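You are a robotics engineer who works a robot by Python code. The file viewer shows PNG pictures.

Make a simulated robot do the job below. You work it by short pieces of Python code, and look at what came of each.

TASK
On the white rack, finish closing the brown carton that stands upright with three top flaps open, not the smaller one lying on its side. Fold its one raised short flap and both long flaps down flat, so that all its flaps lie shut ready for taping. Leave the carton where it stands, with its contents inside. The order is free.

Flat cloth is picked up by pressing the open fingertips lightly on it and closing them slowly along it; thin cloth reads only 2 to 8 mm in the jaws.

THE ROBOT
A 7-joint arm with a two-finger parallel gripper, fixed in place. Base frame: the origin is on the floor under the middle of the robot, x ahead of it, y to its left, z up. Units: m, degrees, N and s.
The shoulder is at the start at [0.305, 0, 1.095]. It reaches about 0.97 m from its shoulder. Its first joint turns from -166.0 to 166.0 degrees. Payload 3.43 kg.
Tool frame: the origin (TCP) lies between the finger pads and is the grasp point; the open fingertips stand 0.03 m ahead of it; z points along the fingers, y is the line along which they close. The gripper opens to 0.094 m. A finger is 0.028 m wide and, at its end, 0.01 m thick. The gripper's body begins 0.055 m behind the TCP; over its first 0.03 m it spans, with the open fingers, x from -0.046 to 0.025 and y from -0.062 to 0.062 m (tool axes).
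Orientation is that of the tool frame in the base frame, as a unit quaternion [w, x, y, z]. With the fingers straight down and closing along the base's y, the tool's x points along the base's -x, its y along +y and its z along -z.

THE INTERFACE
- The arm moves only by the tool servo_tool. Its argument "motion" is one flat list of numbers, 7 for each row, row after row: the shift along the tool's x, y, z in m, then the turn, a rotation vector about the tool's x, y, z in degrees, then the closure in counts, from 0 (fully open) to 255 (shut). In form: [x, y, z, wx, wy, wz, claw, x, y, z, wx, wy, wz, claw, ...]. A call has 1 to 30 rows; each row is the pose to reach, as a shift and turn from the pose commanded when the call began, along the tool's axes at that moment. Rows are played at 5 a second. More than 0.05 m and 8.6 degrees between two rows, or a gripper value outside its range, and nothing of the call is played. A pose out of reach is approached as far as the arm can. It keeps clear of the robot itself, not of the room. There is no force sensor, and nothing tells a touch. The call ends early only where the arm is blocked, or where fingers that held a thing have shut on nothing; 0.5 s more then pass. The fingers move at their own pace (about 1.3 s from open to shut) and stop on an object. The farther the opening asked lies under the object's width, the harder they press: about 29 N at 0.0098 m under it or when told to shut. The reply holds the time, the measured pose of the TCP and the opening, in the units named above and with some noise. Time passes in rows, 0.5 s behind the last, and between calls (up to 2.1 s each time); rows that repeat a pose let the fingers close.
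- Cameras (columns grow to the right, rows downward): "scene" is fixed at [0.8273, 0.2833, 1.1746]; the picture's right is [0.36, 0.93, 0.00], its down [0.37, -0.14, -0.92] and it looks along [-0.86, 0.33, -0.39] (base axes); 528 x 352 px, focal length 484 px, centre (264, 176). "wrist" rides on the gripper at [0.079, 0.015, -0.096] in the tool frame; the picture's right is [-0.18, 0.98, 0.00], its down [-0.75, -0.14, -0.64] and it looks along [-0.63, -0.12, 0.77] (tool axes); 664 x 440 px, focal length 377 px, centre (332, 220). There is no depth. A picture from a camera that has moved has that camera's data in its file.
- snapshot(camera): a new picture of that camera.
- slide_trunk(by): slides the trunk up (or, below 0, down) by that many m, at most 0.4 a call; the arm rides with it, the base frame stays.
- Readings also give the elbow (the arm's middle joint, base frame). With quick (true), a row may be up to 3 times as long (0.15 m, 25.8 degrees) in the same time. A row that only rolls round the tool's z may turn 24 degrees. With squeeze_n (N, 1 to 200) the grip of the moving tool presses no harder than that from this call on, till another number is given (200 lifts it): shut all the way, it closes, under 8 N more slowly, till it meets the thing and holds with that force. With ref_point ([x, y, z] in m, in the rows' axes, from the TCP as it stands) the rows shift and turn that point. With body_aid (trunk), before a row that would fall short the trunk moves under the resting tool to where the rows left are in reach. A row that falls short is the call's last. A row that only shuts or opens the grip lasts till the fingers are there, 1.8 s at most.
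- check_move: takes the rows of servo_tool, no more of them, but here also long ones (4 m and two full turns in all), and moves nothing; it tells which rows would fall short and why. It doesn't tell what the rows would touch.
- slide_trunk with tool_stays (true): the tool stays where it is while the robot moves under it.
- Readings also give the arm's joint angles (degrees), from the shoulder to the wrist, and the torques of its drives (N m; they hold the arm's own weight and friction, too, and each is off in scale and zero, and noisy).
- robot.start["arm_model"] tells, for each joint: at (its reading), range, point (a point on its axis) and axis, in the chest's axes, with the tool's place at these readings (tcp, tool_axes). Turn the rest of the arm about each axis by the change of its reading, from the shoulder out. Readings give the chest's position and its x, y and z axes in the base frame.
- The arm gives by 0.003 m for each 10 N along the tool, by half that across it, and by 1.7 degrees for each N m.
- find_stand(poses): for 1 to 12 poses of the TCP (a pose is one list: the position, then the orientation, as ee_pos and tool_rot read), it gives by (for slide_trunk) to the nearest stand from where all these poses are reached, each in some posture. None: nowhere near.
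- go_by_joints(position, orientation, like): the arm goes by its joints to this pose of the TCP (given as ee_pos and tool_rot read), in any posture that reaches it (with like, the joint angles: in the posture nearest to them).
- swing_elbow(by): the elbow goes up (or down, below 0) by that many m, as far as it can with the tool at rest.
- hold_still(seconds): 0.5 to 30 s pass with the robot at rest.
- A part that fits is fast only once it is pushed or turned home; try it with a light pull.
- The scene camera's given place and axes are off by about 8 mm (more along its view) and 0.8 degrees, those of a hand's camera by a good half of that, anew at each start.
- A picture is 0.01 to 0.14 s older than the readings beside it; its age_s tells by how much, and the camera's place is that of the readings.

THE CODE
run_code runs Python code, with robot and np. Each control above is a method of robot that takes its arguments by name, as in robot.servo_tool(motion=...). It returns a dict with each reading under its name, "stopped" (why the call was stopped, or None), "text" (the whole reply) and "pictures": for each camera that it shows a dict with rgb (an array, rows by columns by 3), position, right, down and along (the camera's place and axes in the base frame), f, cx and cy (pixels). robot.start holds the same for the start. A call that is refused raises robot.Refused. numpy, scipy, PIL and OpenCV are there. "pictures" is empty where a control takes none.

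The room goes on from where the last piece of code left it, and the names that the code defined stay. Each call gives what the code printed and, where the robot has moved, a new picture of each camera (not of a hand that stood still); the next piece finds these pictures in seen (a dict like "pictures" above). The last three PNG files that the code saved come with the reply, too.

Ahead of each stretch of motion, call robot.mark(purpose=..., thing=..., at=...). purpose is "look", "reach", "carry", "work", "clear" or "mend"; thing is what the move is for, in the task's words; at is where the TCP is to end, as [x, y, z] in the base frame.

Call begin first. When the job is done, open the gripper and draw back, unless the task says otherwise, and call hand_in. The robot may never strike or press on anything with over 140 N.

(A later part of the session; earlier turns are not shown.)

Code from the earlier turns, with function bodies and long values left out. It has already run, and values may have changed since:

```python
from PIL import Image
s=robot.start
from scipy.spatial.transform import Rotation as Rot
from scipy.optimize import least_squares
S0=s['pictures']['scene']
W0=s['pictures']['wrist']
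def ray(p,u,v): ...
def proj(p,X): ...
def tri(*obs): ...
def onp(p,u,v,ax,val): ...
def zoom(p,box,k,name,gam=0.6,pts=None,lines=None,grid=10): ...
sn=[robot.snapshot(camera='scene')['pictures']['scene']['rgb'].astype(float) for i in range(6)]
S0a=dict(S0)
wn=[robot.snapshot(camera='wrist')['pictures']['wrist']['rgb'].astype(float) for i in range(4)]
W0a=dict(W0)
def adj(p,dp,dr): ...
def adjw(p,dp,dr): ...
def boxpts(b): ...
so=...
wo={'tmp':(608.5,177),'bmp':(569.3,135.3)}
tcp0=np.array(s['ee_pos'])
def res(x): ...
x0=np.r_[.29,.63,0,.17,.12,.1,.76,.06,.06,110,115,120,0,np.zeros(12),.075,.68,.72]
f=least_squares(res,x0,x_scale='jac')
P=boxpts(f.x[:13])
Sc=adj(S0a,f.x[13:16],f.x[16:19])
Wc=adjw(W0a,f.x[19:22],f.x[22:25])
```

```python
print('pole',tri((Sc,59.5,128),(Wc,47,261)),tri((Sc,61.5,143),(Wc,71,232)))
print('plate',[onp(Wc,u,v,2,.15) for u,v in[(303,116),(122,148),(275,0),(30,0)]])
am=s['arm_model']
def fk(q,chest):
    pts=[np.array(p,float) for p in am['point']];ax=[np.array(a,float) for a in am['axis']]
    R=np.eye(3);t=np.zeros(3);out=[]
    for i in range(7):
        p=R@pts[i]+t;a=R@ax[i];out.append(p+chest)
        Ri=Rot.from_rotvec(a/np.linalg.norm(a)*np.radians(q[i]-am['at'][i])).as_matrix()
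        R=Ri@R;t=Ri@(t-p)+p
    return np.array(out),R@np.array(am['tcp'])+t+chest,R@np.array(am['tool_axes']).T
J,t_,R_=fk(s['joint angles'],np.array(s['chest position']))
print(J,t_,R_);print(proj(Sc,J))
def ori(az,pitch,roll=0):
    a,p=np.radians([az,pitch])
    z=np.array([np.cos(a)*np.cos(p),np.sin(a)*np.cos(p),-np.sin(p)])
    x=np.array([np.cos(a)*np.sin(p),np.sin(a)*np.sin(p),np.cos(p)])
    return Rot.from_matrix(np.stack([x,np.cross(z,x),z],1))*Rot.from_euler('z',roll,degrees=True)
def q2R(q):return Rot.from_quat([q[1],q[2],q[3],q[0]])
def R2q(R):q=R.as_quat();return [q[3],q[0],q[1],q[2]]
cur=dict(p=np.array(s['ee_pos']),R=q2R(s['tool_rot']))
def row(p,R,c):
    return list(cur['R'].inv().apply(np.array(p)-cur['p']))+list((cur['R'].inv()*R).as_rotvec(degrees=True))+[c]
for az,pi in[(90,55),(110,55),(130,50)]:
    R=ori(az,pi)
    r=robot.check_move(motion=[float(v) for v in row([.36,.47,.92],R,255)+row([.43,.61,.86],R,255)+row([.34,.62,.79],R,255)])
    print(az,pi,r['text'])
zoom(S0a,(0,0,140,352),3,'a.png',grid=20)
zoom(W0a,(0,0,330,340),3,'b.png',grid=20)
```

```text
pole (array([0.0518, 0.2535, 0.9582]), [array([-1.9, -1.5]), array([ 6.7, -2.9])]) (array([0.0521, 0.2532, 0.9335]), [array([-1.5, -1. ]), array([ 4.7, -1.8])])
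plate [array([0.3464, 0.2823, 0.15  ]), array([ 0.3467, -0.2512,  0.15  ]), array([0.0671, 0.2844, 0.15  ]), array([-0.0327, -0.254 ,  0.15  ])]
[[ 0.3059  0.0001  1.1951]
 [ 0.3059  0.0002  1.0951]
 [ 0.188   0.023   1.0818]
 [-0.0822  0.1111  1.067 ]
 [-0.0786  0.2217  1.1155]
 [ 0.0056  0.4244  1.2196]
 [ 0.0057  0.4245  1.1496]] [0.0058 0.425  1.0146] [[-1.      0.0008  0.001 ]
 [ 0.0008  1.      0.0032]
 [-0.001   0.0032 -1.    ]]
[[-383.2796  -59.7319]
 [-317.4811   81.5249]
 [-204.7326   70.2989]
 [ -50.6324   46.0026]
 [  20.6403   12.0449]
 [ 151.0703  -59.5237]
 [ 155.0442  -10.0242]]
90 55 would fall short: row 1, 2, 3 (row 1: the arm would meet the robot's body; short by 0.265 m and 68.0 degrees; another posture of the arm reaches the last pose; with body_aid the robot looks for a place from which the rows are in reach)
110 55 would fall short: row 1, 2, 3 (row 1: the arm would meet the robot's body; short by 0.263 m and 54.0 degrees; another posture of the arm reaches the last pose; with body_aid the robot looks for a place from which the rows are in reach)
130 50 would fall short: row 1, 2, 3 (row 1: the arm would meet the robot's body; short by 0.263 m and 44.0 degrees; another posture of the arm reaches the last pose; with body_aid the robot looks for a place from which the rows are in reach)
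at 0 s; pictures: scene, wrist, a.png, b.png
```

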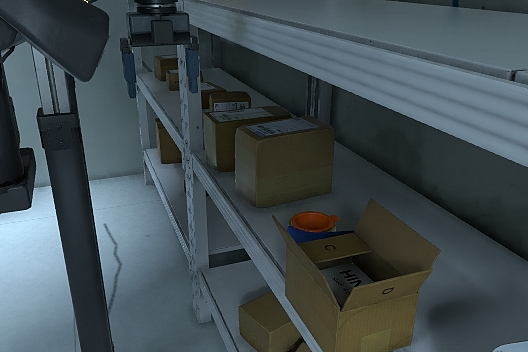

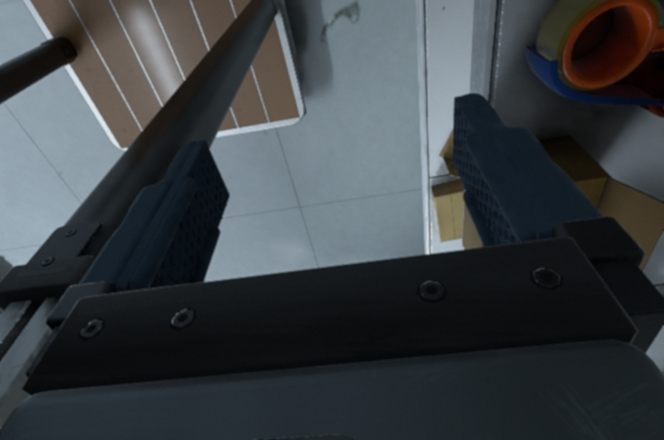

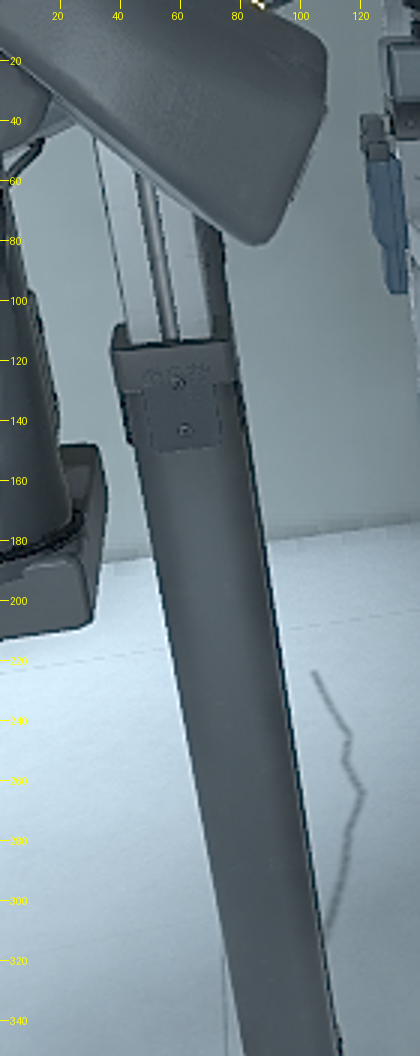

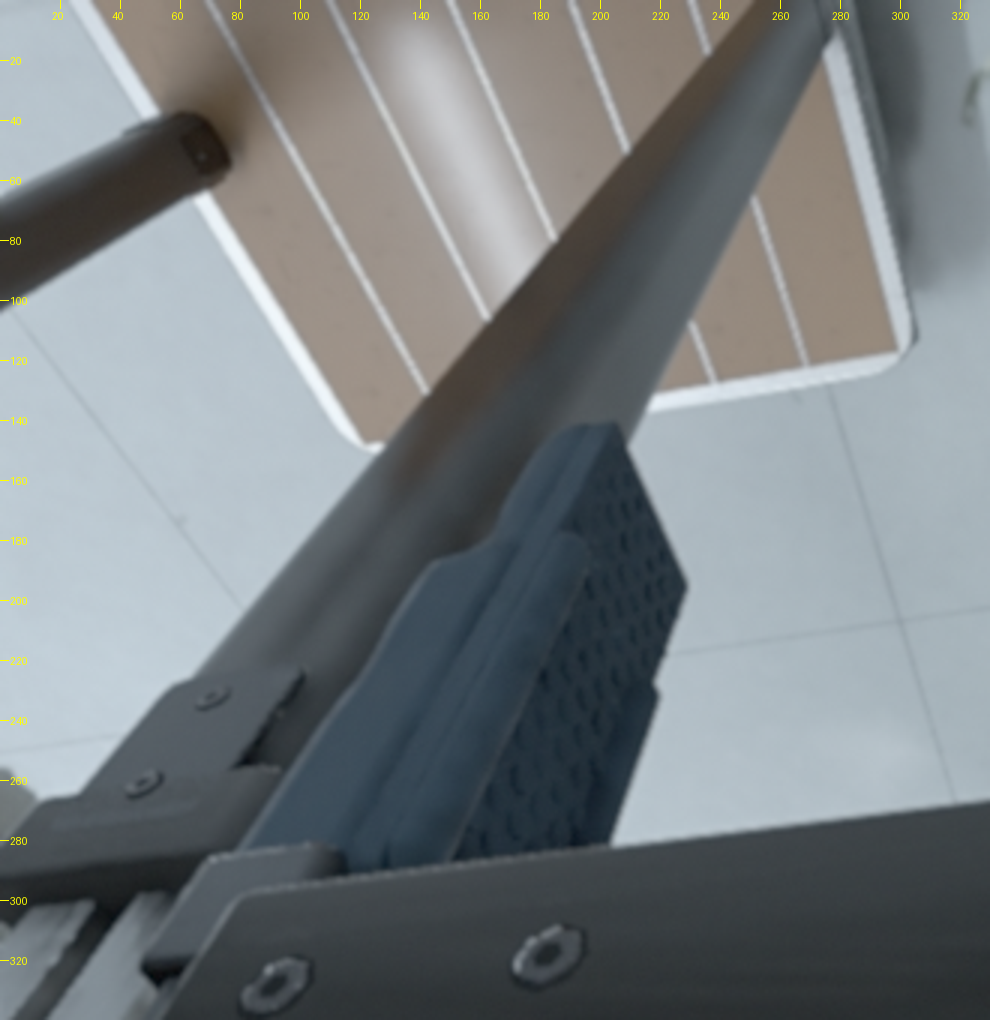

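```python
import time
chest0=np.array(s['chest position'])
PT=np.array(am['point'],float);AX=np.array(am['axis'],float);AX/=np.linalg.norm(AX,axis=1)[:,None]
AT=np.array(am['at']);RNG=np.array(am['range']);TA=np.array(am['tool_axes']).T
def fkb(Q,chest):
    Q=np.atleast_2d(Q);n=len(Q);R=np.tile(np.eye(3),(n,1,1));t=np.zeros((n,3));out=[]
    for i in range(7):
        p=R@PT[i]+t;out.append(p+chest)
        K=np.array([[0,-AX[i,2],AX[i,1]],[AX[i,2],0,-AX[i,0]],[-AX[i,1],AX[i,0],0]])
        th=np.radians(Q[:,i]-AT[i])[:,None,None]
        R=R@(np.eye(3)+np.sin(th)*K+(1-np.cos(th))*(K@K));t=p-R@PT[i]
    return np.stack(out,1),R@np.array(am['tcp'])+t+chest,R@TA
def dseg(X,a,b):
    a=np.array(a,float);b=np.array(b,float);ab=b-a
    t=np.clip(((X-a)*ab).sum(-1)/(ab*ab).sum(-1),0,1)
    return np.linalg.norm(X-a-t[...,None]*ab,axis=-1)
HS=np.array([[0,0,.015],[0,0,-.03],[0,.025,-.085],[0,-.025,-.085],[0,0,-.15],[.079,.015,-.096]]);HR=np.array([.025,.03,.045,.045,.045,.035])
def spheres(Q,chest):
    J,t,R=fkb(Q,chest)
    up=[J[:,1]+(J[:,3]-J[:,1])*a for a in(.4,.6,.8,1)]
    fo=[J[:,4]+(J[:,5]-J[:,4])*a for a in(-.2,.1,.4,.7,1)]
    h=[t+R@v for v in HS]
    return np.stack(up+fo+h,1),np.r_[[.055]*4,[.05]*5,HR],J,t,R
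def clear(Q,chest):
    X,r,J,t,R=spheres(Q,chest);dz=chest[2]-chest0[2];D=[]
    for sy in(1,-1):
        D.append(dseg(X,[.05,.25*sy,0],[.05,.25*sy,1.1+dz])-r-.033)
        D.append(dseg(X,[.05,.29*sy,1.09+dz],[.05,0,1.36+dz])-r-.045)
    D.append(dseg(X,[.05,0,1.33+dz],[.306,0,1.3+dz])-r-.07)
    D.append(dseg(X[:,4:],[.306,0,1.095+dz],[.306,0,1.3+dz])-r[4:]-.07)
    D.append(dseg(X[:,8:],J[:,1:2],J[:,3:4])-r[8:]-.055)
    D.append(.56-X[...,1]-r);D.append(X[...,2]-r-.3)
    return np.concatenate(D,1),t,R
def plan(qv,qe,pg,Rg,chest,N=20,marg=.035,q0=None):
    q0=np.array(s['joint angles']) if q0 is None else q0
    K=np.array([q0]+list(qv)+[qe],float);u=np.linspace(0,len(K)-1,N+1)[1:]
    Q=np.stack([np.interp(u,range(len(K)),K[:,j]) for j in range(7)],1)
    d0=clear(q0,chest)[0]
    ramp=np.clip(np.arange(N+1)/3,0,1)[:,None]
    M=np.minimum(d0,marg)*(1-ramp)+marg*ramp
    wj=np.array([1,1,1,1,.6,.6,.4])/57.3*.35
    def rsb(Xs):
        B=len(Xs);Qf=np.concatenate([np.tile(q0,(B,1,1)),Xs.reshape(B,N,7)],1)
        D,t,R=clear(Qf.reshape(-1,7),chest);D=D.reshape(B,N+1,-1);t=t.reshape(B,N+1,3);R=R.reshape(B,N+1,9)
        pen=np.sqrt((np.maximum(M-D,0)**2).sum(-1)+1e-8)*8
        return np.concatenate([(np.diff(Qf,axis=1)*wj).reshape(B,-1),np.diff(t,axis=1).reshape(B,-1),np.diff(t,2,axis=1).reshape(B,-1),.2*np.diff(R,axis=1).reshape(B,-1),pen,(t[:,-1]-pg)*20,(R[:,-1]-Rg.as_matrix().ravel())*4],1)
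    def jac(x):
        r=rsb(np.vstack([x,x+np.eye(len(x))*1e-3]));return ((r[1:]-r[0])/1e-3).T
    lo=np.tile(RNG[:,0]+5,N);hi=np.tile(RNG[:,1]-5,N)
    f=least_squares(lambda x:rsb(x[None])[0],np.clip(Q.ravel(),lo+.1,hi-.1),jac,bounds=(lo,hi),max_nfev=80)
    return f.cost,np.vstack([q0,f.x.reshape(N,7)])
pg=np.array([.46,.46,.88]);Rg=ori(115,40)
t0=time.time();sols=[]
for qv,qe in[([[0,-70,-30,100,-60,-60,60],[-10,-10,-20,100,0,-60,0]],[-60,10,0,110,0,-70,0]),
             ([[-10,-60,-110,130,-90,-90,60],[0,-10,-100,135,-90,-90,60]],[20,-5,-90,115,-30,-80,30]),
             ([[-10,-60,-80,120,-90,-90,60],[0,-30,-50,120,-60,-90,60]],[0,5,-70,115,-30,-80,30]),
             ([[0,-70,-30,100,-90,0,60],[-10,-10,-20,100,-120,60,120]],[-60,10,0,110,-150,70,150])]:
    c,Q=plan(qv,qe,pg,Rg,chest0);sols.append((c,Q));D,t,R=clear(Q,chest0)
    print(round(c,3),time.time()-t0,'len',np.linalg.norm(np.diff(t,axis=0),axis=1).sum(),D[3:].min())
    for i in range(0,21,2):print(np.round(Q[i]),np.round(t[i],2),np.round(R[i][:,2],2))
```

```text
0.123 1.735783338546753 len 1.444594005843658 0.03298430498122373
[  11.  -84. -115.  103.  -89. -115.   68.] [0.01 0.42 1.01] [ 0.  0. -1.]
[  -4.  -77.  -95.  104.  -85. -102.   76.] [-0.05  0.35  0.85] [ 0.09 -0.09 -0.99]
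[-16. -75. -73. 107. -75. -86.  80.] [-0.06  0.25  0.69] [ 0.08 -0.14 -0.99]
[-27. -71. -53. 108. -62. -72.  81.] [-0.03  0.14  0.56] [ 0.06 -0.16 -0.99]
[-28. -63. -36. 112. -40. -70.  70.] [0.09 0.11 0.48] [-0.01 -0.17 -0.99]
[-33. -46. -29. 117. -18. -81.  69.] [0.21 0.15 0.46] [-0.1  -0.06 -0.99]
[-48. -33. -19. 123.   1. -88.  83.] [0.29 0.22 0.51] [-0.16  0.13 -0.98]
[-60. -21.  -7. 127.  16. -95.  97.] [0.35 0.29 0.58] [-0.21  0.29 -0.93]
[ -66.   -9.    4.  129.   27. -102.  110.] [0.4  0.36 0.66] [-0.26  0.44 -0.86]
[ -65.    4.    8.  129.   36. -107.  123.] [0.44 0.42 0.76] [-0.3   0.58 -0.75]
[ -55.   19.   -0.  130.   45. -110.  151.] [0.46 0.46 0.88] [-0.32  0.7  -0.64]
0.271 3.4441304206848145 len 0.8069399906591495 0.026860690024408537
[  11.  -84. -115.  103.  -89. -115.   68.] [0.01 0.42 1.01] [ 0.  0. -1.]
[   2.  -74. -116.  105.  -81. -106.   82.] [-0.05  0.41  0.96] [ 0.07  0.2  -0.98]
[  -5.  -62. -117.  109.  -72. -101.   96.] [-0.08  0.39  0.91] [ 0.07  0.37 -0.93]
[ -10.  -48. -120.  112.  -63.  -96.  110.] [-0.09  0.37  0.86] [ 0.06  0.51 -0.86]
[ -12.  -33. -122.  117.  -56.  -95.  122.] [-0.05  0.38  0.81] [ 0.1   0.62 -0.77]
[  11.  -14. -110.  134.   -2.  -98.  114.] [0.17 0.46 0.79] [-0.25  0.62 -0.74]
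[  25.  -14. -111.  133.    7.  -97.  114.] [0.24 0.48 0.8 ] [-0.24  0.67 -0.7 ]
[  39.  -14. -115.  132.   15.  -99.  117.] [0.3  0.49 0.81] [-0.26  0.7  -0.67]
[  55.  -15. -121.  132.   23. -102.  122.] [0.36 0.49 0.82] [-0.28  0.72 -0.64]
[  72.  -16. -130.  131.   30. -106.  130.] [0.41 0.48 0.84] [-0.29  0.74 -0.61]
[  91.  -18. -142.  131.   37. -110.  140.] [0.46 0.46 0.87] [-0.3   0.75 -0.59]
0.109 5.130641937255859 len 0.9132248871982156 0.026985124480321324
[  11.  -84. -115.  103.  -89. -115.   68.] [0.01 0.42 1.01] [ 0.  0. -1.]
[   1.  -72. -113.  105.  -80. -107.   85.] [-0.05  0.4   0.93] [ 0.08  0.15 -0.99]
[  -9.  -59. -110.  108.  -69. -100.  101.] [-0.08  0.36  0.84] [ 0.09  0.28 -0.96]
[ -19.  -44. -108.  111.  -59.  -94.  117.] [-0.08  0.34  0.76] [ 0.09  0.42 -0.9 ]
[ -16.  -16.  -90.  128.   -6. -101.  118.] [0.1  0.4  0.71] [-0.25  0.4  -0.88]
[-16.  -8. -78. 130.   6. -99. 121.] [0.21 0.43 0.71] [-0.24  0.47 -0.85]
[-18.  -1. -69. 131.  16. -99. 128.] [0.26 0.44 0.73] [-0.27  0.52 -0.81]
[ -20.    5.  -60.  132.   26. -100.  135.] [0.32 0.45 0.76] [-0.29  0.56 -0.77]
[ -22.   11.  -52.  132.   36. -100.  143.] [0.37 0.45 0.79] [-0.31  0.61 -0.73]
[ -22.   17.  -45.  131.   44. -100.  151.] [0.41 0.46 0.83] [-0.32  0.65 -0.69]
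[ -22.   23.  -39.  130.   52. -100.  161.] [0.46 0.46 0.88] [-0.32  0.69 -0.64]
12.893 6.65793776512146 len 1.2048558736366206 0.027436580524767842
[  11.  -84. -115.  103.  -89. -115.   68.] [0.01 0.42 1.01] [ 0.  0. -1.]
[  -4.  -75. -101.  102.  -99.  -80.   82.] [-0.01  0.44  0.9 ] [ 0.39  0.36 -0.85]
[ -14.  -66.  -84.  101. -114.  -48.  104.] [0.   0.44 0.81] [ 0.53  0.69 -0.49]
[ -31.  -39.  -51.  116. -121.    4.  134.] [0.2  0.45 0.72] [ 0.2   0.98 -0.02]
[ -49.  -22.  -21.  119. -118.   18.  152.] [0.38 0.46 0.72] [0.11 0.99 0.03]
[ -67.   -9.   11.  117. -116.   33.  163.] [0.51 0.47 0.76] [0.07 1.   0.01]
[ -86.    4.   43.  112. -118.   51.  167.] [0.61 0.48 0.81] [ 0.08  1.   -0.02]
[-102.   24.   77.  110. -128.   67.  167.] [0.67 0.49 0.84] [ 0.18  0.98 -0.01]
[-113.   53.  105.  116. -144.   73.  167.] [0.65 0.49 0.84] [ 0.39  0.92 -0.02]
[-117.   88.  127.  126. -156.   68.  164.] [0.57 0.49 0.84] [ 0.55  0.81 -0.2 ]
[-125.  119.  142.  134. -159.   46.  167.] [0.4  0.49 0.85] [ 0.48  0.7  -0.52]
at 0 s; pictures: none, as the robot has not moved
```

```python
Q=sols[0][1];J,t,R=fkb(Q,chest0)
def flat(rows):return [float(v) for r in rows for v in r]
rows=[row(t[i],Rot.from_matrix(R[i]),255) for i in range(1,21)]
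print(robot.check_move(motion=flat(rows))['text'])
def ik(p,R,q0,chest,w=1e-4):
    def r(q):
        J,t,RR=fkb(q,chest)
        return np.r_[(t[0]-p)*10,(RR[0]-R.as_matrix()).ravel()*3,(q-q0)*w]
    f=least_squares(r,np.clip(q0,RNG[:,0]+.1,RNG[:,1]-.1),bounds=(RNG[:,0],RNG[:,1]))
    return f.x,np.abs(f.fun[:12]).max()
for dz in(0,.12):
  ch=chest0+[0,0,dz]
  for tip,az,pi in[([.43,.635,.805],135,40),([.34,.635,.76],135,45),([.31,.525,.81],110,40),([.30,.62,.78],110,45),([.33,.745,.81],145,38),([.30,.65,.78],130,45),([.3,.745,.81],90,40),([.27,.745,.81],45,40)]:
    R_=ori(az,pi);p=np.array(tip)-R_.apply([0,0,.03]);q,e=ik(p,R_,np.array([-70,20,0,110,30,-80,140.]),ch);J,_,_=fkb(q,ch)
    print(dz,tip,az,pi,np.round(q),round(e,3),J[0,3].round(2),J[0,5].round(3))
```

```text
would fall short: row 7 (row 7: the arm would meet the robot's body; short by 0.076 m and 2.0 degrees; another posture of the arm reaches the last pose; with body_aid the robot looks for a place from which the rows are in reach)
0 [0.43, 0.635, 0.805] 135 40 [ -64.   33.    1.   92.   47. -100.  128.] 0.0 [0.42 0.23 0.78] [0.557 0.508 0.956]
0 [0.34, 0.635, 0.76] 135 45 [-71.  28.  -3.  97.  40. -96. 134.] 0.0 [0.38 0.21 0.76] [0.458 0.518 0.926]
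0 [0.31, 0.525, 0.81] 110 40 [-76.  10.  -4. 131.  23. -95. 162.] 0.0 [0.33 0.11 0.71] [0.372 0.356 0.961]
0 [0.3, 0.62, 0.78] 110 45 [-80.  21.  -5. 112.  19. -90. 162.] 0.0 [0.33 0.18 0.73] [0.357 0.464 0.946]
0 [0.33, 0.745, 0.81] 145 38 [-74.  47.  -0.  67.  48. -90. 120.] 0.0 [0.39 0.31 0.85] [0.482 0.639 0.955]
0 [0.3, 0.65, 0.78] 130 45 [-76.  28.  -4.  99.  35. -94. 143.] 0.0 [0.36 0.22 0.76] [0.407 0.523 0.946]
0 [0.3, 0.745, 0.81] 90 40 [-104.   35.   19.   93.   -5.  -76.  172.] 0.0 [0.26 0.25 0.78] [0.3   0.565 0.961]
0 [0.27, 0.745, 0.81] 45 40 [-136.  101.  125.   90.  -90.   -4.  172.] 0.323 [0.04 0.3  1.15] [0.189 0.566 0.951]
0.12 [0.43, 0.635, 0.805] 135 40 [-65.  27.   1.  83.  46. -89. 116.] 0.0 [0.4  0.2  0.87] [0.557 0.508 0.956]
0.12 [0.34, 0.635, 0.76] 135 45 [-71.  22.  -3.  86.  39. -83. 123.] 0.0 [0.36 0.18 0.86] [0.458 0.518 0.926]
0.12 [0.31, 0.525, 0.81] 110 40 [-75.  -1.  -5. 121.  24. -76. 153.] 0.0 [0.31 0.03 0.81] [0.372 0.356 0.961]
0.12 [0.3, 0.62, 0.78] 110 45 [-79.  13.  -5. 102.  19. -74. 156.] 0.0 [0.33 0.12 0.83] [0.357 0.464 0.946]
0.12 [0.33, 0.745, 0.81] 145 38 [-75.  43.   1.  54.  48. -80. 108.] 0.0 [0.38 0.29 0.95] [0.482 0.639 0.955]
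0.12 [0.3, 0.65, 0.78] 130 45 [-76.  22.  -5.  89.  35. -80. 134.] 0.0 [0.35 0.18 0.86] [0.407 0.523 0.946]
0.12 [0.3, 0.745, 0.81] 90 40 [-105.   28.   21.   84.   -4.  -60.  172.] 0.0 [0.26 0.22 0.88] [0.3   0.565 0.961]
0.12 [0.27, 0.745, 0.81] 45 40 [-132.   82.  121.   64.   26.   21.   71.] 0.0 [0.06 0.32 1.14] [0.143 0.618 0.961]
at 0 s; pictures: scene, wrist
```

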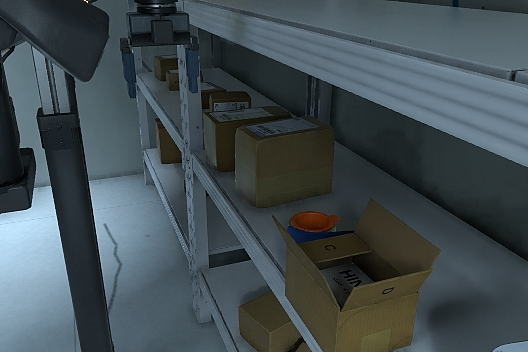

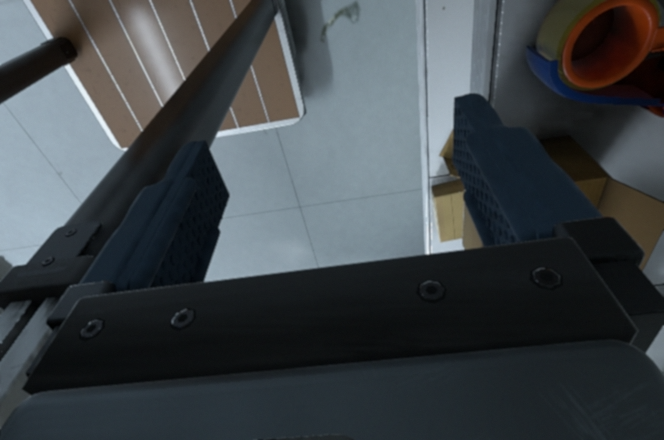

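```python
pg=np.array([.44,.50,.85]);Rg=ori(122,40)
cand={}
for marg in(.05,.065,.08):
    Qs=sols[0][1]
    c,Q=plan(list(Qs[1:-1]),Qs[-1],pg,Rg,chest0,N=28,marg=marg)
    J,t,R=fkb(Q,chest0);cand[marg]=Q
    rows=[row(t[i],Rot.from_matrix(R[i]),255) for i in range(1,len(Q))]
    print(marg,round(c,3),'len',np.linalg.norm(np.diff(t,axis=0),axis=1).sum(),robot.check_move(motion=flat(rows))['text'])
    for i in range(0,len(Q),2):print(i,np.round(Q[i]),np.round(t[i],2),np.round(R[i][:,2],2),J[i,3].round(2))
```

```text
0.05 0.107 len 1.4892719349062764 would fall short: row 9 (row 9: the arm would meet the robot's body; short by 0.049 m and 2.0 degrees; another posture of the arm reaches the last pose; with body_aid the robot looks for a place from which the rows are in reach)
0 [  11.  -84. -115.  103.  -89. -115.   68.] [0.01 0.42 1.01] [ 0.  0. -1.] [-0.08  0.11  1.07]
2 [  -1.  -78. -102.  101.  -88. -105.   77.] [-0.06  0.37  0.89] [ 0.13 -0.05 -0.99] [-0.09  0.03  1.02]
4 [-11. -76. -85. 105. -82. -96.  80.] [-0.07  0.3   0.78] [ 0.1  -0.13 -0.99] [-0.08 -0.03  0.99]
6 [-19. -74. -69. 106. -74. -86.  82.] [-0.07  0.21  0.67] [ 0.08 -0.19 -0.98] [-0.07 -0.09  0.97]
8 [-26. -72. -53. 106. -63. -75.  83.] [-0.05  0.13  0.56] [ 0.05 -0.22 -0.97] [-0.05 -0.13  0.95]
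10 [-26. -69. -37. 107. -49. -66.  75.] [0.02 0.07 0.48] [-0.01 -0.24 -0.97] [-0.03 -0.14  0.92]
12 [-25. -60. -29. 112. -33. -74.  65.] [0.12 0.08 0.45] [-0.09 -0.24 -0.97] [-0.   -0.12  0.86]
14 [-28. -48. -27. 116. -19. -85.  65.] [0.2  0.13 0.46] [-0.17 -0.15 -0.97] [ 0.05 -0.11  0.8 ]
16 [-35. -38. -26. 119.  -5. -92.  75.] [0.25 0.19 0.48] [-0.22 -0.01 -0.98] [ 0.12 -0.11  0.76]
18 [-41. -28. -23. 122.   7. -97.  86.] [0.3  0.25 0.52] [-0.27  0.12 -0.96] [ 0.18 -0.09  0.72]
20 [ -46.  -19.  -19.  124.   17. -102.   98.] [0.33 0.3  0.58] [-0.31  0.24 -0.92] [ 0.23 -0.06  0.7 ]
22 [ -50.   -9.  -14.  125.   26. -105.  109.] [0.36 0.36 0.64] [-0.35  0.34 -0.87] [ 0.28 -0.01  0.69]
24 [ -53.    0.  -10.  125.   34. -107.  122.] [0.39 0.41 0.7 ] [-0.37  0.44 -0.81] [0.33 0.04 0.69]
26 [ -55.   10.   -6.  124.   41. -108.  134.] [0.42 0.45 0.77] [-0.39  0.55 -0.74] [0.36 0.09 0.71]
28 [ -56.   19.   -3.  122.   46. -106.  145.] [0.44 0.5  0.85] [-0.41  0.65 -0.64] [0.4  0.14 0.73]
0.065 0.157 len 1.5789448398703803 every row is in reach
0 [  11.  -84. -115.  103.  -89. -115.   68.] [0.01 0.42 1.01] [ 0.  0. -1.] [-0.08  0.11  1.07]
2 [  -2.  -78. -102.  100.  -87. -105.   78.] [-0.07  0.37  0.89] [ 0.12 -0.03 -0.99] [-0.09  0.02  1.02]
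4 [-12. -76. -85. 104. -80. -95.  79.] [-0.09  0.29  0.77] [ 0.07 -0.12 -0.99] [-0.08 -0.04  0.99]
6 [-20. -74. -68. 104. -71. -85.  81.] [-0.09  0.2   0.66] [ 0.04 -0.2  -0.98] [-0.07 -0.1   0.97]
8 [-24. -72. -50. 101. -62. -75.  81.] [-0.07  0.1   0.54] [ 0.02 -0.3  -0.95] [-0.05 -0.12  0.95]
10 [-23. -69. -32. 103. -49. -65.  72.] [0.02 0.04 0.46] [-0.03 -0.34 -0.94] [-0.04 -0.12  0.92]
12 [-22. -58. -27. 109. -34. -74.  62.] [0.14 0.06 0.44] [-0.08 -0.31 -0.95] [-0.   -0.11  0.85]
14 [-25. -46. -26. 114. -20. -86.  61.] [0.23 0.12 0.45] [-0.15 -0.19 -0.97] [ 0.06 -0.1   0.79]
16 [-34. -36. -24. 119.  -6. -92.  71.] [0.28 0.18 0.48] [-0.18 -0.02 -0.98] [ 0.12 -0.1   0.75]
18 [-40. -28. -21. 122.   6. -98.  83.] [0.32 0.24 0.52] [-0.24  0.11 -0.97] [ 0.18 -0.09  0.72]
20 [ -45.  -19.  -17.  125.   16. -102.   95.] [0.35 0.3  0.58] [-0.29  0.24 -0.93] [ 0.23 -0.06  0.7 ]
22 [ -49.   -9.  -13.  126.   26. -106.  107.] [0.38 0.35 0.64] [-0.33  0.34 -0.88] [ 0.28 -0.01  0.69]
24 [ -53.    0.   -9.  126.   34. -108.  120.] [0.4 0.4 0.7] [-0.36  0.44 -0.82] [0.33 0.03 0.69]
26 [ -55.    9.   -4.  125.   41. -109.  133.] [0.42 0.44 0.77] [-0.39  0.53 -0.75] [0.36 0.09 0.7 ]
28 [ -57.   18.   -2.  123.   46. -106.  145.] [0.44 0.49 0.85] [-0.41  0.65 -0.64] [0.39 0.14 0.73]
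0.08 0.238 len 1.6601701566337899 every row is in reach
0 [  11.  -84. -115.  103.  -89. -115.   68.] [0.01 0.42 1.01] [ 0.  0. -1.] [-0.08  0.11  1.07]
2 [  -3.  -78. -100.   99.  -87. -104.   79.] [-0.08  0.36  0.88] [ 0.12 -0.04 -0.99] [-0.09  0.02  1.02]
4 [-12. -76. -82. 101. -79. -94.  80.] [-0.11  0.28  0.75] [ 0.07 -0.15 -0.99] [-0.08 -0.05  0.99]
6 [-19. -74. -64. 100. -70. -86.  81.] [-0.11  0.18  0.63] [ 0.02 -0.29 -0.96] [-0.07 -0.09  0.97]
8 [-21. -73. -45.  95. -62. -74.  80.] [-0.08  0.07  0.52] [-0.02 -0.41 -0.91] [-0.06 -0.11  0.95]
10 [-20. -68. -27.  99. -46. -65.  68.] [0.01 0.   0.44] [-0.11 -0.42 -0.9 ] [-0.04 -0.11  0.91]
12 [-19. -58. -23. 107. -33. -76.  59.] [0.13 0.04 0.42] [-0.15 -0.38 -0.91] [-0.01 -0.09  0.85]
14 [-22. -46. -24. 112. -20. -88.  59.] [0.23 0.1  0.44] [-0.19 -0.25 -0.95] [ 0.05 -0.08  0.79]
16 [-30. -36. -22. 118.  -6. -95.  70.] [0.29 0.17 0.47] [-0.21 -0.08 -0.97] [ 0.12 -0.09  0.75]
18 [ -38.  -27.  -19.  122.    6. -100.   81.] [0.33 0.23 0.52] [-0.24  0.08 -0.97] [ 0.18 -0.08  0.72]
20 [ -44.  -19.  -15.  125.   16. -104.   93.] [0.36 0.28 0.57] [-0.28  0.22 -0.93] [ 0.23 -0.06  0.7 ]
22 [ -48.  -11.  -11.  127.   26. -107.  106.] [0.39 0.33 0.63] [-0.32  0.34 -0.88] [ 0.28 -0.02  0.69]
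24 [ -51.   -2.   -7.  128.   35. -109.  119.] [0.41 0.38 0.7 ] [-0.36  0.45 -0.82] [0.32 0.02 0.69]
26 [ -53.    7.   -4.  127.   42. -110.  132.] [0.43 0.42 0.77] [-0.39  0.54 -0.74] [0.36 0.07 0.7 ]
28 [ -56.   18.   -3.  124.   46. -106.  145.] [0.44 0.49 0.85] [-0.4   0.66 -0.64] [0.39 0.13 0.72]
at 0 s; pictures: scene, wrist
```

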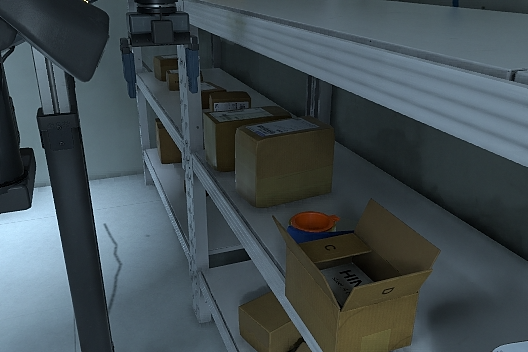

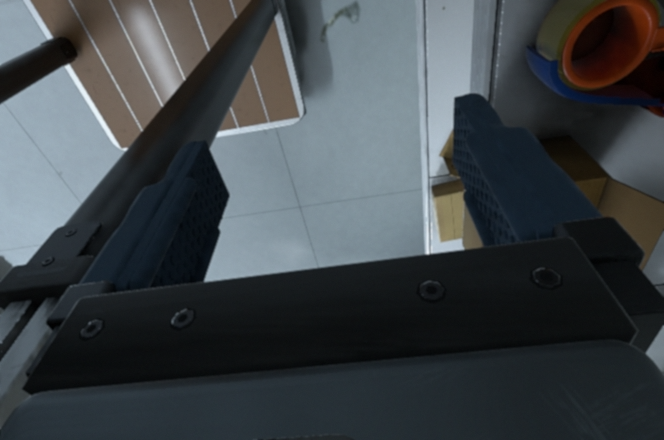

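```python
robot.mark(purpose='reach',thing='raised short flap of the carton',at=[.44,.49,.85])
r=robot.slide_trunk(by=0.1);print(r['text'])
def upd(r):
    global last
    last=r;cur['p']=np.array(r['ee_pos']);cur['R']=q2R(r['tool_rot'])
upd(r)
```

```text
clock: 1.8
ee_pos: [0.0053, 0.4254, 1.1136]
tool_rot: [0.0, 0.0, 1.0, 0.002]
finger_gap: 0.0942
joint angles: [10.9, -84.0, -114.7, 103.1, -89.5, -115.3, 67.4]
joint torques: [2.42, -31.6, -13.61, 3.34, 0.44, -0.17, 0.04]
elbow: [-0.0827, 0.1087, 1.1681]
trunk travel left (down, up): [-0.31, 0.18]
chest position: [0.3062, 0.0009, 1.1913]
chest axes: [[1.0, 0.0, -0.0005], [0.0, 1.0, -0.0008], [0.0005, 0.0008, 1.0]]
at 2 s; pictures: scene, wrist
```

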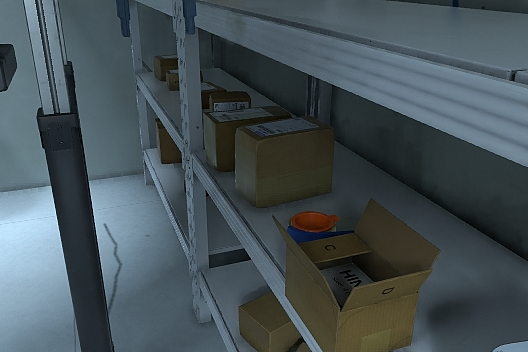

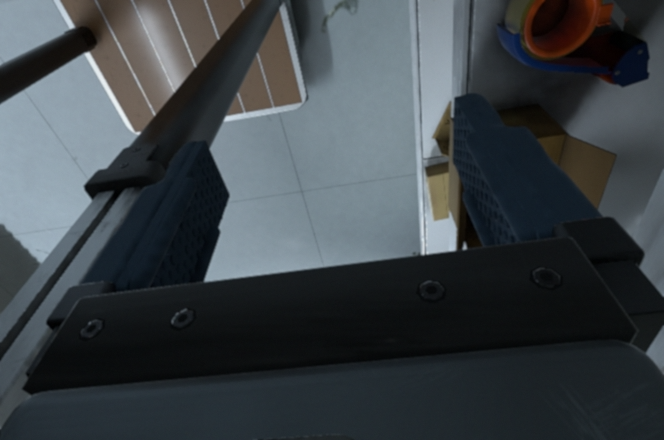

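```python
W1=seen['wrist']
ch=np.array(last['chest position']);q0=np.array(last['joint angles'])
pg=np.array([.45,.48,.86]);Rg=ori(125,42)
Qs=cand[.065]
c,Q=plan(list(Qs[1:-1]),Qs[-1],pg,Rg,ch,N=28,marg=.068,q0=q0)
J,t,R=fkb(Q,ch)
rows=[row(t[i],Rot.from_matrix(R[i]),255) for i in range(1,len(Q))]
print(round(c,3),'len',np.linalg.norm(np.diff(t,axis=0),axis=1).sum(),robot.check_move(motion=flat(rows))['text'])
for i in range(0,len(Q),2):print(i,np.round(Q[i]),np.round(t[i],2),np.round(R[i][:,2],2),J[i,3].round(2))
from scipy.spatial.transform import Slerp
def resample(ps,Rs,dp=.047,dr=8):
    ps=np.array(ps);Rs=Rot.concatenate(list(Rs)) if isinstance(Rs,list) else Rs
    seg=np.maximum(np.linalg.norm(np.diff(ps,axis=0),axis=1)/dp,np.degrees((Rs[:-1].inv()*Rs[1:]).magnitude())/dr)+1e-6
    u=np.r_[0,np.cumsum(seg)];n=int(np.ceil(u[-1]));v=np.linspace(0,u[-1],n+1)[1:];v[-1]=u[-1]
    return np.stack([np.interp(v,u,ps[:,j]) for j in range(3)],1),Slerp(u,Rs)(v)
t[0]=cur['p']
PP,RR=resample(t,Rot.from_matrix(R));print(len(PP))
zoom(W1,(420,0,664,280),4,'b.png',grid=20)
```

```text
0.108 len 1.512331986630707 would fall short: row 9 (row 9: the arm would meet the robot's body; short by 0.022 m and 1.0 degrees; another posture of the arm reaches the last pose; with body_aid the robot looks for a place from which the rows are in reach)
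0 [  11.  -84. -115.  103.  -90. -115.   67.] [0.01 0.42 1.11] [ 0.  0. -1.] [-0.08  0.11  1.17]
2 [  -1.  -78. -101.   99.  -88. -106.   80.] [-0.07  0.37  0.98] [ 0.14 -0.07 -0.99] [-0.09  0.03  1.11]
4 [ -9. -76. -84. 100. -82. -96.  85.] [-0.09  0.3   0.86] [ 0.12 -0.17 -0.98] [-0.09 -0.03  1.09]
6 [-17. -75. -67. 100. -75. -85.  88.] [-0.09  0.21  0.74] [ 0.09 -0.24 -0.97] [-0.07 -0.07  1.07]
8 [-22. -73. -50.  99. -65. -72.  88.] [-0.07  0.11  0.64] [ 0.04 -0.28 -0.96] [-0.06 -0.11  1.05]
10 [-22. -71. -33. 102. -49. -63.  77.] [-0.01  0.04  0.56] [-0.06 -0.3  -0.95] [-0.04 -0.12  1.03]
12 [-21. -62. -25. 107. -32. -73.  65.] [0.1  0.05 0.53] [-0.17 -0.31 -0.94] [-0.01 -0.11  0.97]
14 [-22. -51. -23. 112. -19. -85.  64.] [0.19 0.09 0.53] [-0.25 -0.24 -0.94] [ 0.03 -0.1   0.91]
16 [-28. -41. -23. 115.  -6. -93.  74.] [0.24 0.15 0.55] [-0.3  -0.1  -0.95] [ 0.09 -0.1   0.86]
18 [-35. -32. -22. 118.   6. -98.  84.] [0.28 0.21 0.59] [-0.34  0.04 -0.94] [ 0.15 -0.09  0.83]
20 [ -41.  -23.  -18.  120.   17. -102.   94.] [0.32 0.26 0.63] [-0.37  0.16 -0.91] [ 0.2  -0.07  0.81]
22 [ -45.  -14.  -14.  121.   26. -104.  105.] [0.36 0.32 0.68] [-0.4   0.27 -0.87] [ 0.26 -0.04  0.79]
24 [ -49.   -5.  -10.  121.   34. -105.  115.] [0.39 0.37 0.74] [-0.42  0.38 -0.82] [0.3  0.01 0.79]
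26 [ -52.    3.   -6.  119.   41. -104.  124.] [0.42 0.43 0.8 ] [-0.43  0.5  -0.75] [0.34 0.05 0.79]
28 [ -53.   11.   -4.  117.   45. -101.  132.] [0.45 0.48 0.86] [-0.43  0.61 -0.67] [0.37 0.09 0.8 ]
33
at 2 s; pictures: scene, wrist, b.png
```

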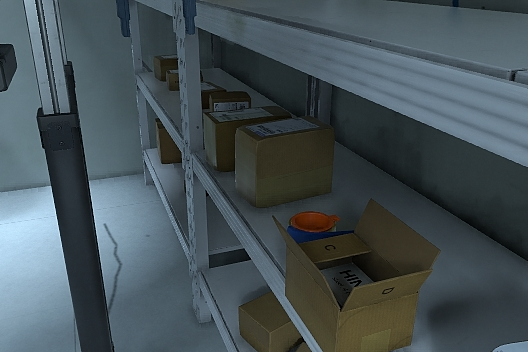

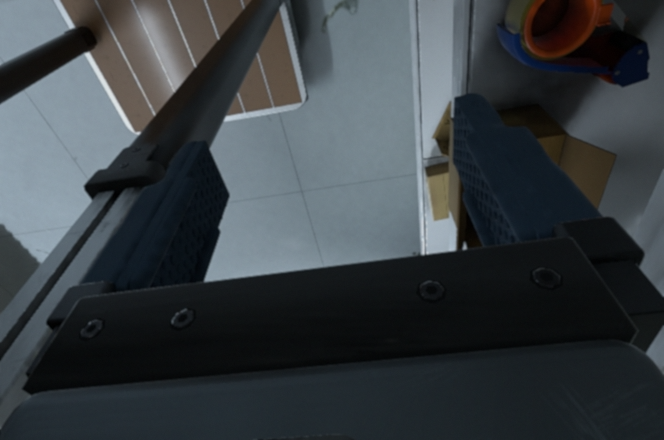

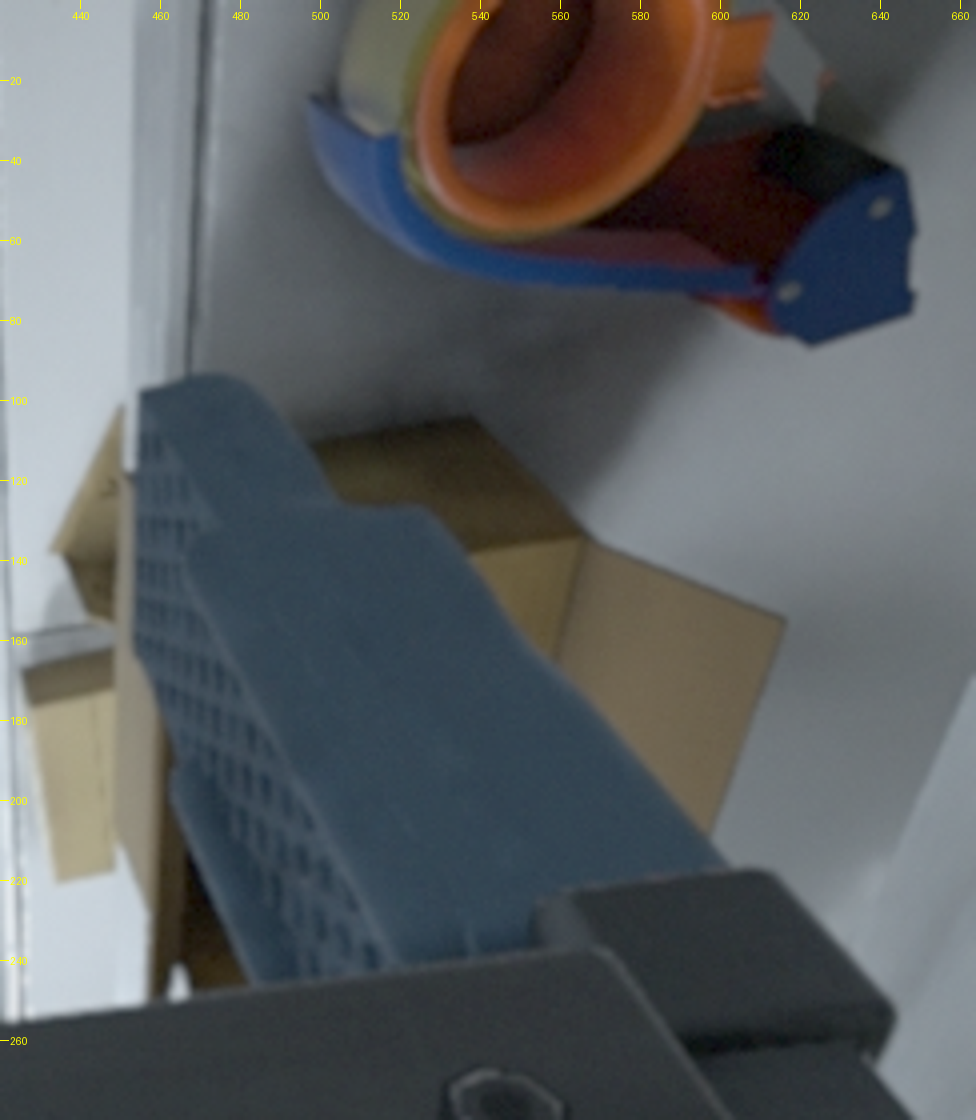

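```python
W1c=adjw(W1,f.x[19:22],f.x[22:25])
for y in(.57,.585,.6):print(y,onp(W1c,664,168,1,y),onp(W1c,636,228,1,y),onp(Sc,333,85,1,y))
for k in('tmp','bmp','Fm'):print(k,proj(W1c,P[k]))
Qs=cand[.08]
c,Q=plan(list(Qs[1:-1]),Qs[-1],pg,Rg,ch,N=28,marg=.082,q0=q0)
J,t,R=fkb(Q,ch);t[0]=cur['p']
PP,RR=resample(t,Rot.from_matrix(R));print(len(PP))
rows=[row(PP[i],RR[i],255) for i in list(range(26))+[27,29,31,len(PP)-1]]
print(robot.check_move(motion=flat(rows))['text'])
for i in range(0,len(Q),2):print(i,np.round(Q[i]),np.round(t[i],2),np.round(R[i][:,2],2),J[i,3].round(2))
```

```text
0.57 [0.0452 0.57   1.0659] [0.0827 0.57   1.0651] [0.3279 0.57   1.0541]
0.585 [0.0589 0.585  1.049 ] [0.1006 0.585  1.0482] [0.3015 0.585  1.0476]
0.6 [0.0725 0.6    1.0322] [0.1186 0.6    1.0313] [0.2751 0.6    1.0411]
tmp [568.5514 131.9838]
bmp [537.7729 101.8221]
Fm [618.5624 152.6083]
34
every row is in reach
0 [  11.  -84. -115.  103.  -90. -115.   67.] [0.01 0.43 1.11] [ 0.  0. -1.] [-0.08  0.11  1.17]
2 [  -2.  -78. -100.   97.  -88. -105.   82.] [-0.08  0.36  0.97] [ 0.15 -0.09 -0.99] [-0.09  0.03  1.11]
4 [-10. -76. -81.  98. -81. -95.  87.] [-0.1   0.28  0.84] [ 0.11 -0.2  -0.97] [-0.09 -0.03  1.09]
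6 [-16. -75. -63.  97. -73. -83.  90.] [-0.11  0.19  0.72] [ 0.05 -0.28 -0.96] [-0.07 -0.07  1.07]
8 [-20. -74. -45.  95. -62. -69.  89.] [-0.09  0.09  0.61] [-0.02 -0.33 -0.94] [-0.06 -0.1   1.05]
10 [-19. -70. -28.  98. -45. -61.  75.] [-0.02  0.02  0.54] [-0.14 -0.35 -0.93] [-0.05 -0.1   1.02]
12 [-19. -61. -21. 104. -30. -72.  64.] [0.09 0.02 0.51] [-0.23 -0.35 -0.91] [-0.02 -0.09  0.97]
14 [-19. -50. -20. 108. -17. -85.  63.] [0.18 0.07 0.51] [-0.32 -0.26 -0.91] [ 0.03 -0.08  0.91]
16 [-25. -41. -21. 112.  -4. -94.  72.] [0.24 0.13 0.54] [-0.37 -0.12 -0.92] [ 0.09 -0.08  0.86]
18 [-31. -32. -21. 116.   8. -99.  82.] [0.28 0.19 0.58] [-0.39  0.02 -0.92] [ 0.14 -0.08  0.83]
20 [ -36.  -24.  -19.  119.   18. -103.   93.] [0.32 0.25 0.62] [-0.42  0.14 -0.89] [ 0.19 -0.07  0.81]
22 [ -40.  -15.  -16.  120.   28. -106.  103.] [0.36 0.31 0.68] [-0.44  0.26 -0.86] [ 0.25 -0.04  0.79]
24 [ -44.   -6.  -13.  121.   36. -107.  114.] [0.39 0.36 0.73] [-0.45  0.37 -0.81] [0.3  0.   0.79]
26 [ -46.    2.  -11.  120.   42. -105.  124.] [0.42 0.42 0.8 ] [-0.45  0.49 -0.75] [0.34 0.04 0.79]
28 [ -48.   11.   -9.  118.   46. -101.  133.] [0.45 0.47 0.86] [-0.43  0.61 -0.67] [0.38 0.09 0.8 ]
at 2 s; pictures: scene, wrist
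```

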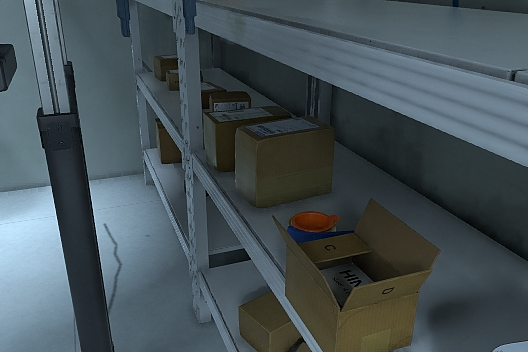

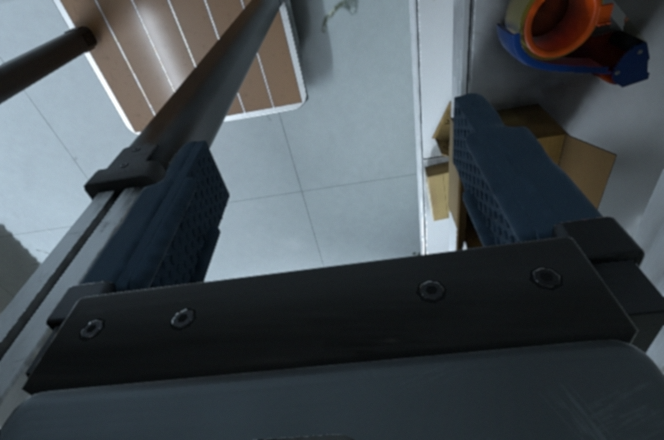

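```python
def play(ps,Rs,c=255,**kw):
    cs=np.broadcast_to(c,len(ps))
    r=robot.servo_tool(motion=flat([row(ps[i],Rs[i],cs[i]) for i in range(len(ps))]),**kw)
    print(r['text']);upd(r)
    e=cur['p']-ps[-1];ea=np.degrees((cur['R'].inv()*Rs[len(ps)-1]).magnitude());print('err',e,ea,r['stopped'])
    if r['stopped'] is None and np.linalg.norm(e)<.012:
        cur['p']=np.array(ps[-1]);cur['R']=Rs[len(ps)-1]
    return r
robot.mark(purpose='reach',thing='raised short flap of the carton',at=[float(v) for v in PP[29]])
r=play(PP[:30],RR[:30])
```

```text
clock: 8.9
ee_pos: [0.3871, 0.3562, 0.7295]
tool_rot: [-0.289, 0.352, 0.886, 0.086]
finger_gap: 0.0
joint angles: [7.0, -14.4, -55.6, 120.8, 25.1, -112.9, 101.2]
joint torques: [1.83, -0.38, -3.12, 11.48, 0.71, -0.07, -0.04]
elbow: [0.2287, 0.0404, 0.7978]
joints allow a turn about the tool's z of: [70.0, -280.0]
trunk travel left (down, up): [-0.31, 0.18]
chest position: [0.3063, 0.0016, 1.194]
chest axes: [[1.0, 0.0, -0.0011], [0.0, 1.0, -0.0006], [0.0011, 0.0006, 1.0]]
err [-0.0001 -0.0003  0.0026] 0.05972520333384908 None
at 9 s; pictures: scene, wrist
```

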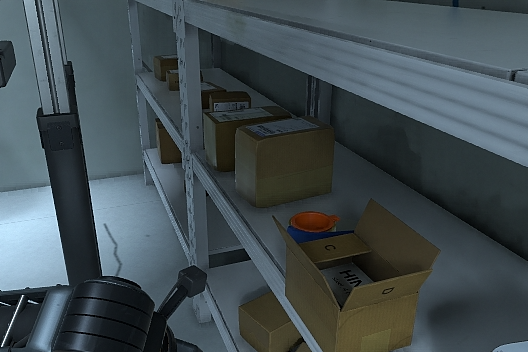

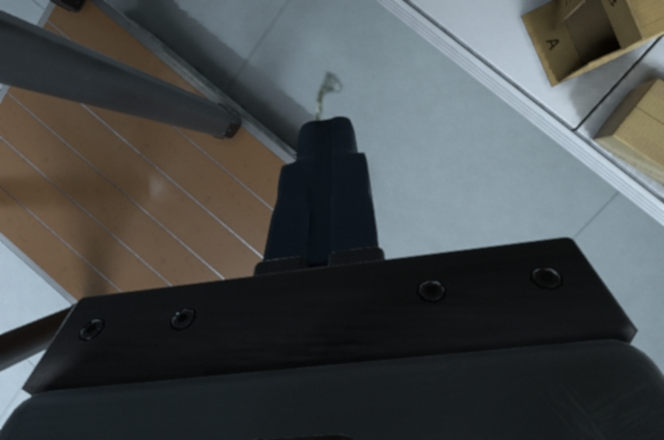

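```python
def tipath(K,dp=.045,dr=8):
    Rs=[cur['R']]+[ori(*k[3:]) for k in K]
    tips=[cur['p']+cur['R'].apply([0,0,.03])]+[np.array(k[:3],float) for k in K]
    ps,R=resample(tips,Rs,dp,dr)
    return ps-R.apply([0,0,.03]),R
def chk(K,c=255):
    rows=[row(np.array(k[:3])-ori(*k[3:]).apply([0,0,.03]),ori(*k[3:]),c) for k in K]
    print(robot.check_move(motion=flat(rows))['text'])
KA=[(.40,.44,.775,128,47),(.425,.51,.83,131,41),(.44,.575,.85,135,38)]
KD=[(.432,.625,.81,138,38),(.385,.633,.815,138,40),(.345,.633,.80,138,42),(.335,.633,.765,138,45)]
KN=[(.35,.6,.85,135,40),(.33,.51,.85,130,38),(.32,.52,.81,130,38),(.31,.58,.82,130,40),(.30,.615,.78,130,42)]
KF=[(.31,.68,.85,140,38),(.32,.745,.85,150,33),(.32,.745,.81,150,38),(.31,.69,.82,145,40),(.30,.65,.78,140,42)]
chk(KA+KD+KN+KF)
```

```text
every row is in reach
at 9 s; pictures: scene, wrist
```

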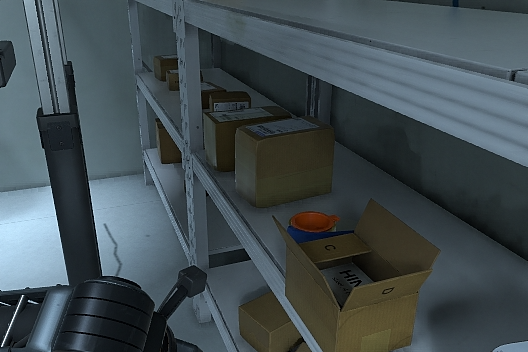

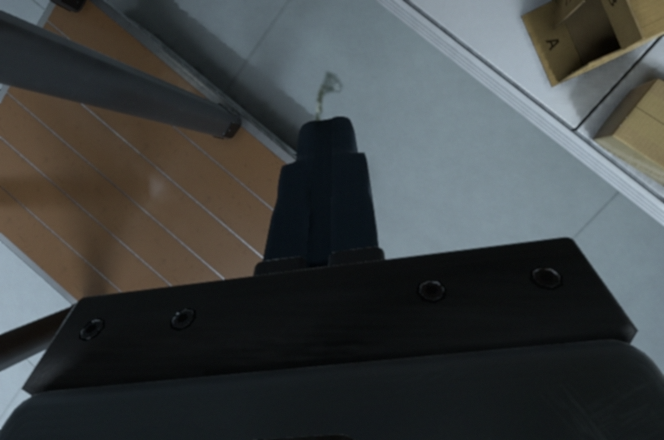

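```python
ps,Rs=tipath([(.40,.44,.775,128,47),(.428,.51,.83,131,41),(.445,.59,.845,135,38)])
robot.mark(purpose='reach',thing='raised short flap of the carton',at=[float(v) for v in ps[-1]])
r=play(ps,Rs)
```

```text
clock: 10.8
ee_pos: [0.4608, 0.5727, 0.8635]
tool_rot: [-0.406, 0.343, 0.831, 0.166]
finger_gap: 0.0
joint angles: [-20.8, 35.6, -56.8, 95.7, 69.8, -76.9, 134.6]
joint torques: [3.0, 27.12, 8.01, 11.43, 0.74, 1.07, 0.01]
elbow: [0.5268, 0.12, 0.8777]
joints allow a turn about the tool's z of: [40.0, -310.0]
trunk travel left (down, up): [-0.31, 0.18]
chest position: [0.3066, 0.0019, 1.1938]
chest axes: [[1.0, -0.0002, -0.0014], [0.0002, 1.0, -0.0009], [0.0014, 0.0009, 1.0]]
err [-0.0009 -0.0006  0.    ] 0.26353281208764556 None
at 11 s; pictures: scene, wrist
```

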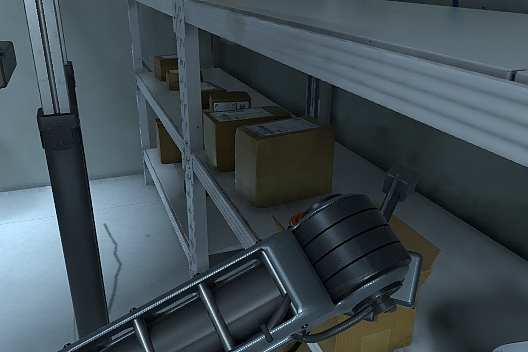

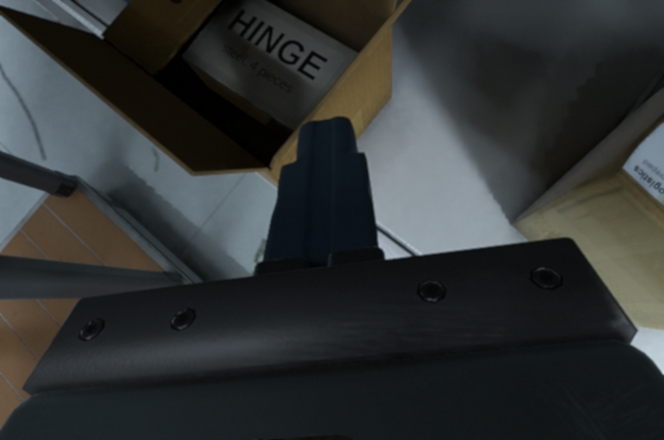

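```python
def avg(cam,n=4):
    L=[robot.snapshot(camera=cam)['pictures'][cam] for i in range(n)]
    p=dict(L[0]);p['rgb']=np.mean([l['rgb'].astype(float) for l in L],0)
    for k in('position','right','down','along'):p[k]=np.mean([l[k] for l in L],0)
    return p
W2=avg('wrist');W2c=adjw(W2,f.x[19:22],f.x[22:25])
ED=[('tmm','tpm'),('tpm','tpp'),('tpp','tmp'),('tmp','tmm'),('tpm','bpm'),('tpp','bpp'),('tmm','bmm'),('bpm','bpp'),('tmm','Nm'),('Nm','Np'),('Np','tpm'),('tmp','Fm'),('Fm','Fp'),('Fp','tpp'),('tpm','Dm'),('Dm','Dp'),('Dp','tpp'),('Cm','Cp')]
def ov(p,P):return [(proj(p,P[a]),proj(p,P[b])) for a,b in ED]
zoom(W2,(0,0,440,230),3,'a.png',gam=.5,lines=ov(W2c,P),grid=20)
zoom(W2,(0,0,440,230),3,'b.png',gam=.5,grid=20)
print(onp(W2c,514,223,2,.67),[onp(W2c,622,168,2,z) for z in(.74,.76,.78)])
```

```text
[0.5354 0.6691 0.67  ] [array([0.5569, 0.7121, 0.74  ]), array([0.5517, 0.7   , 0.76  ]), array([0.5465, 0.6878, 0.78  ])]
at 11 s; pictures: a.png, b.png
```

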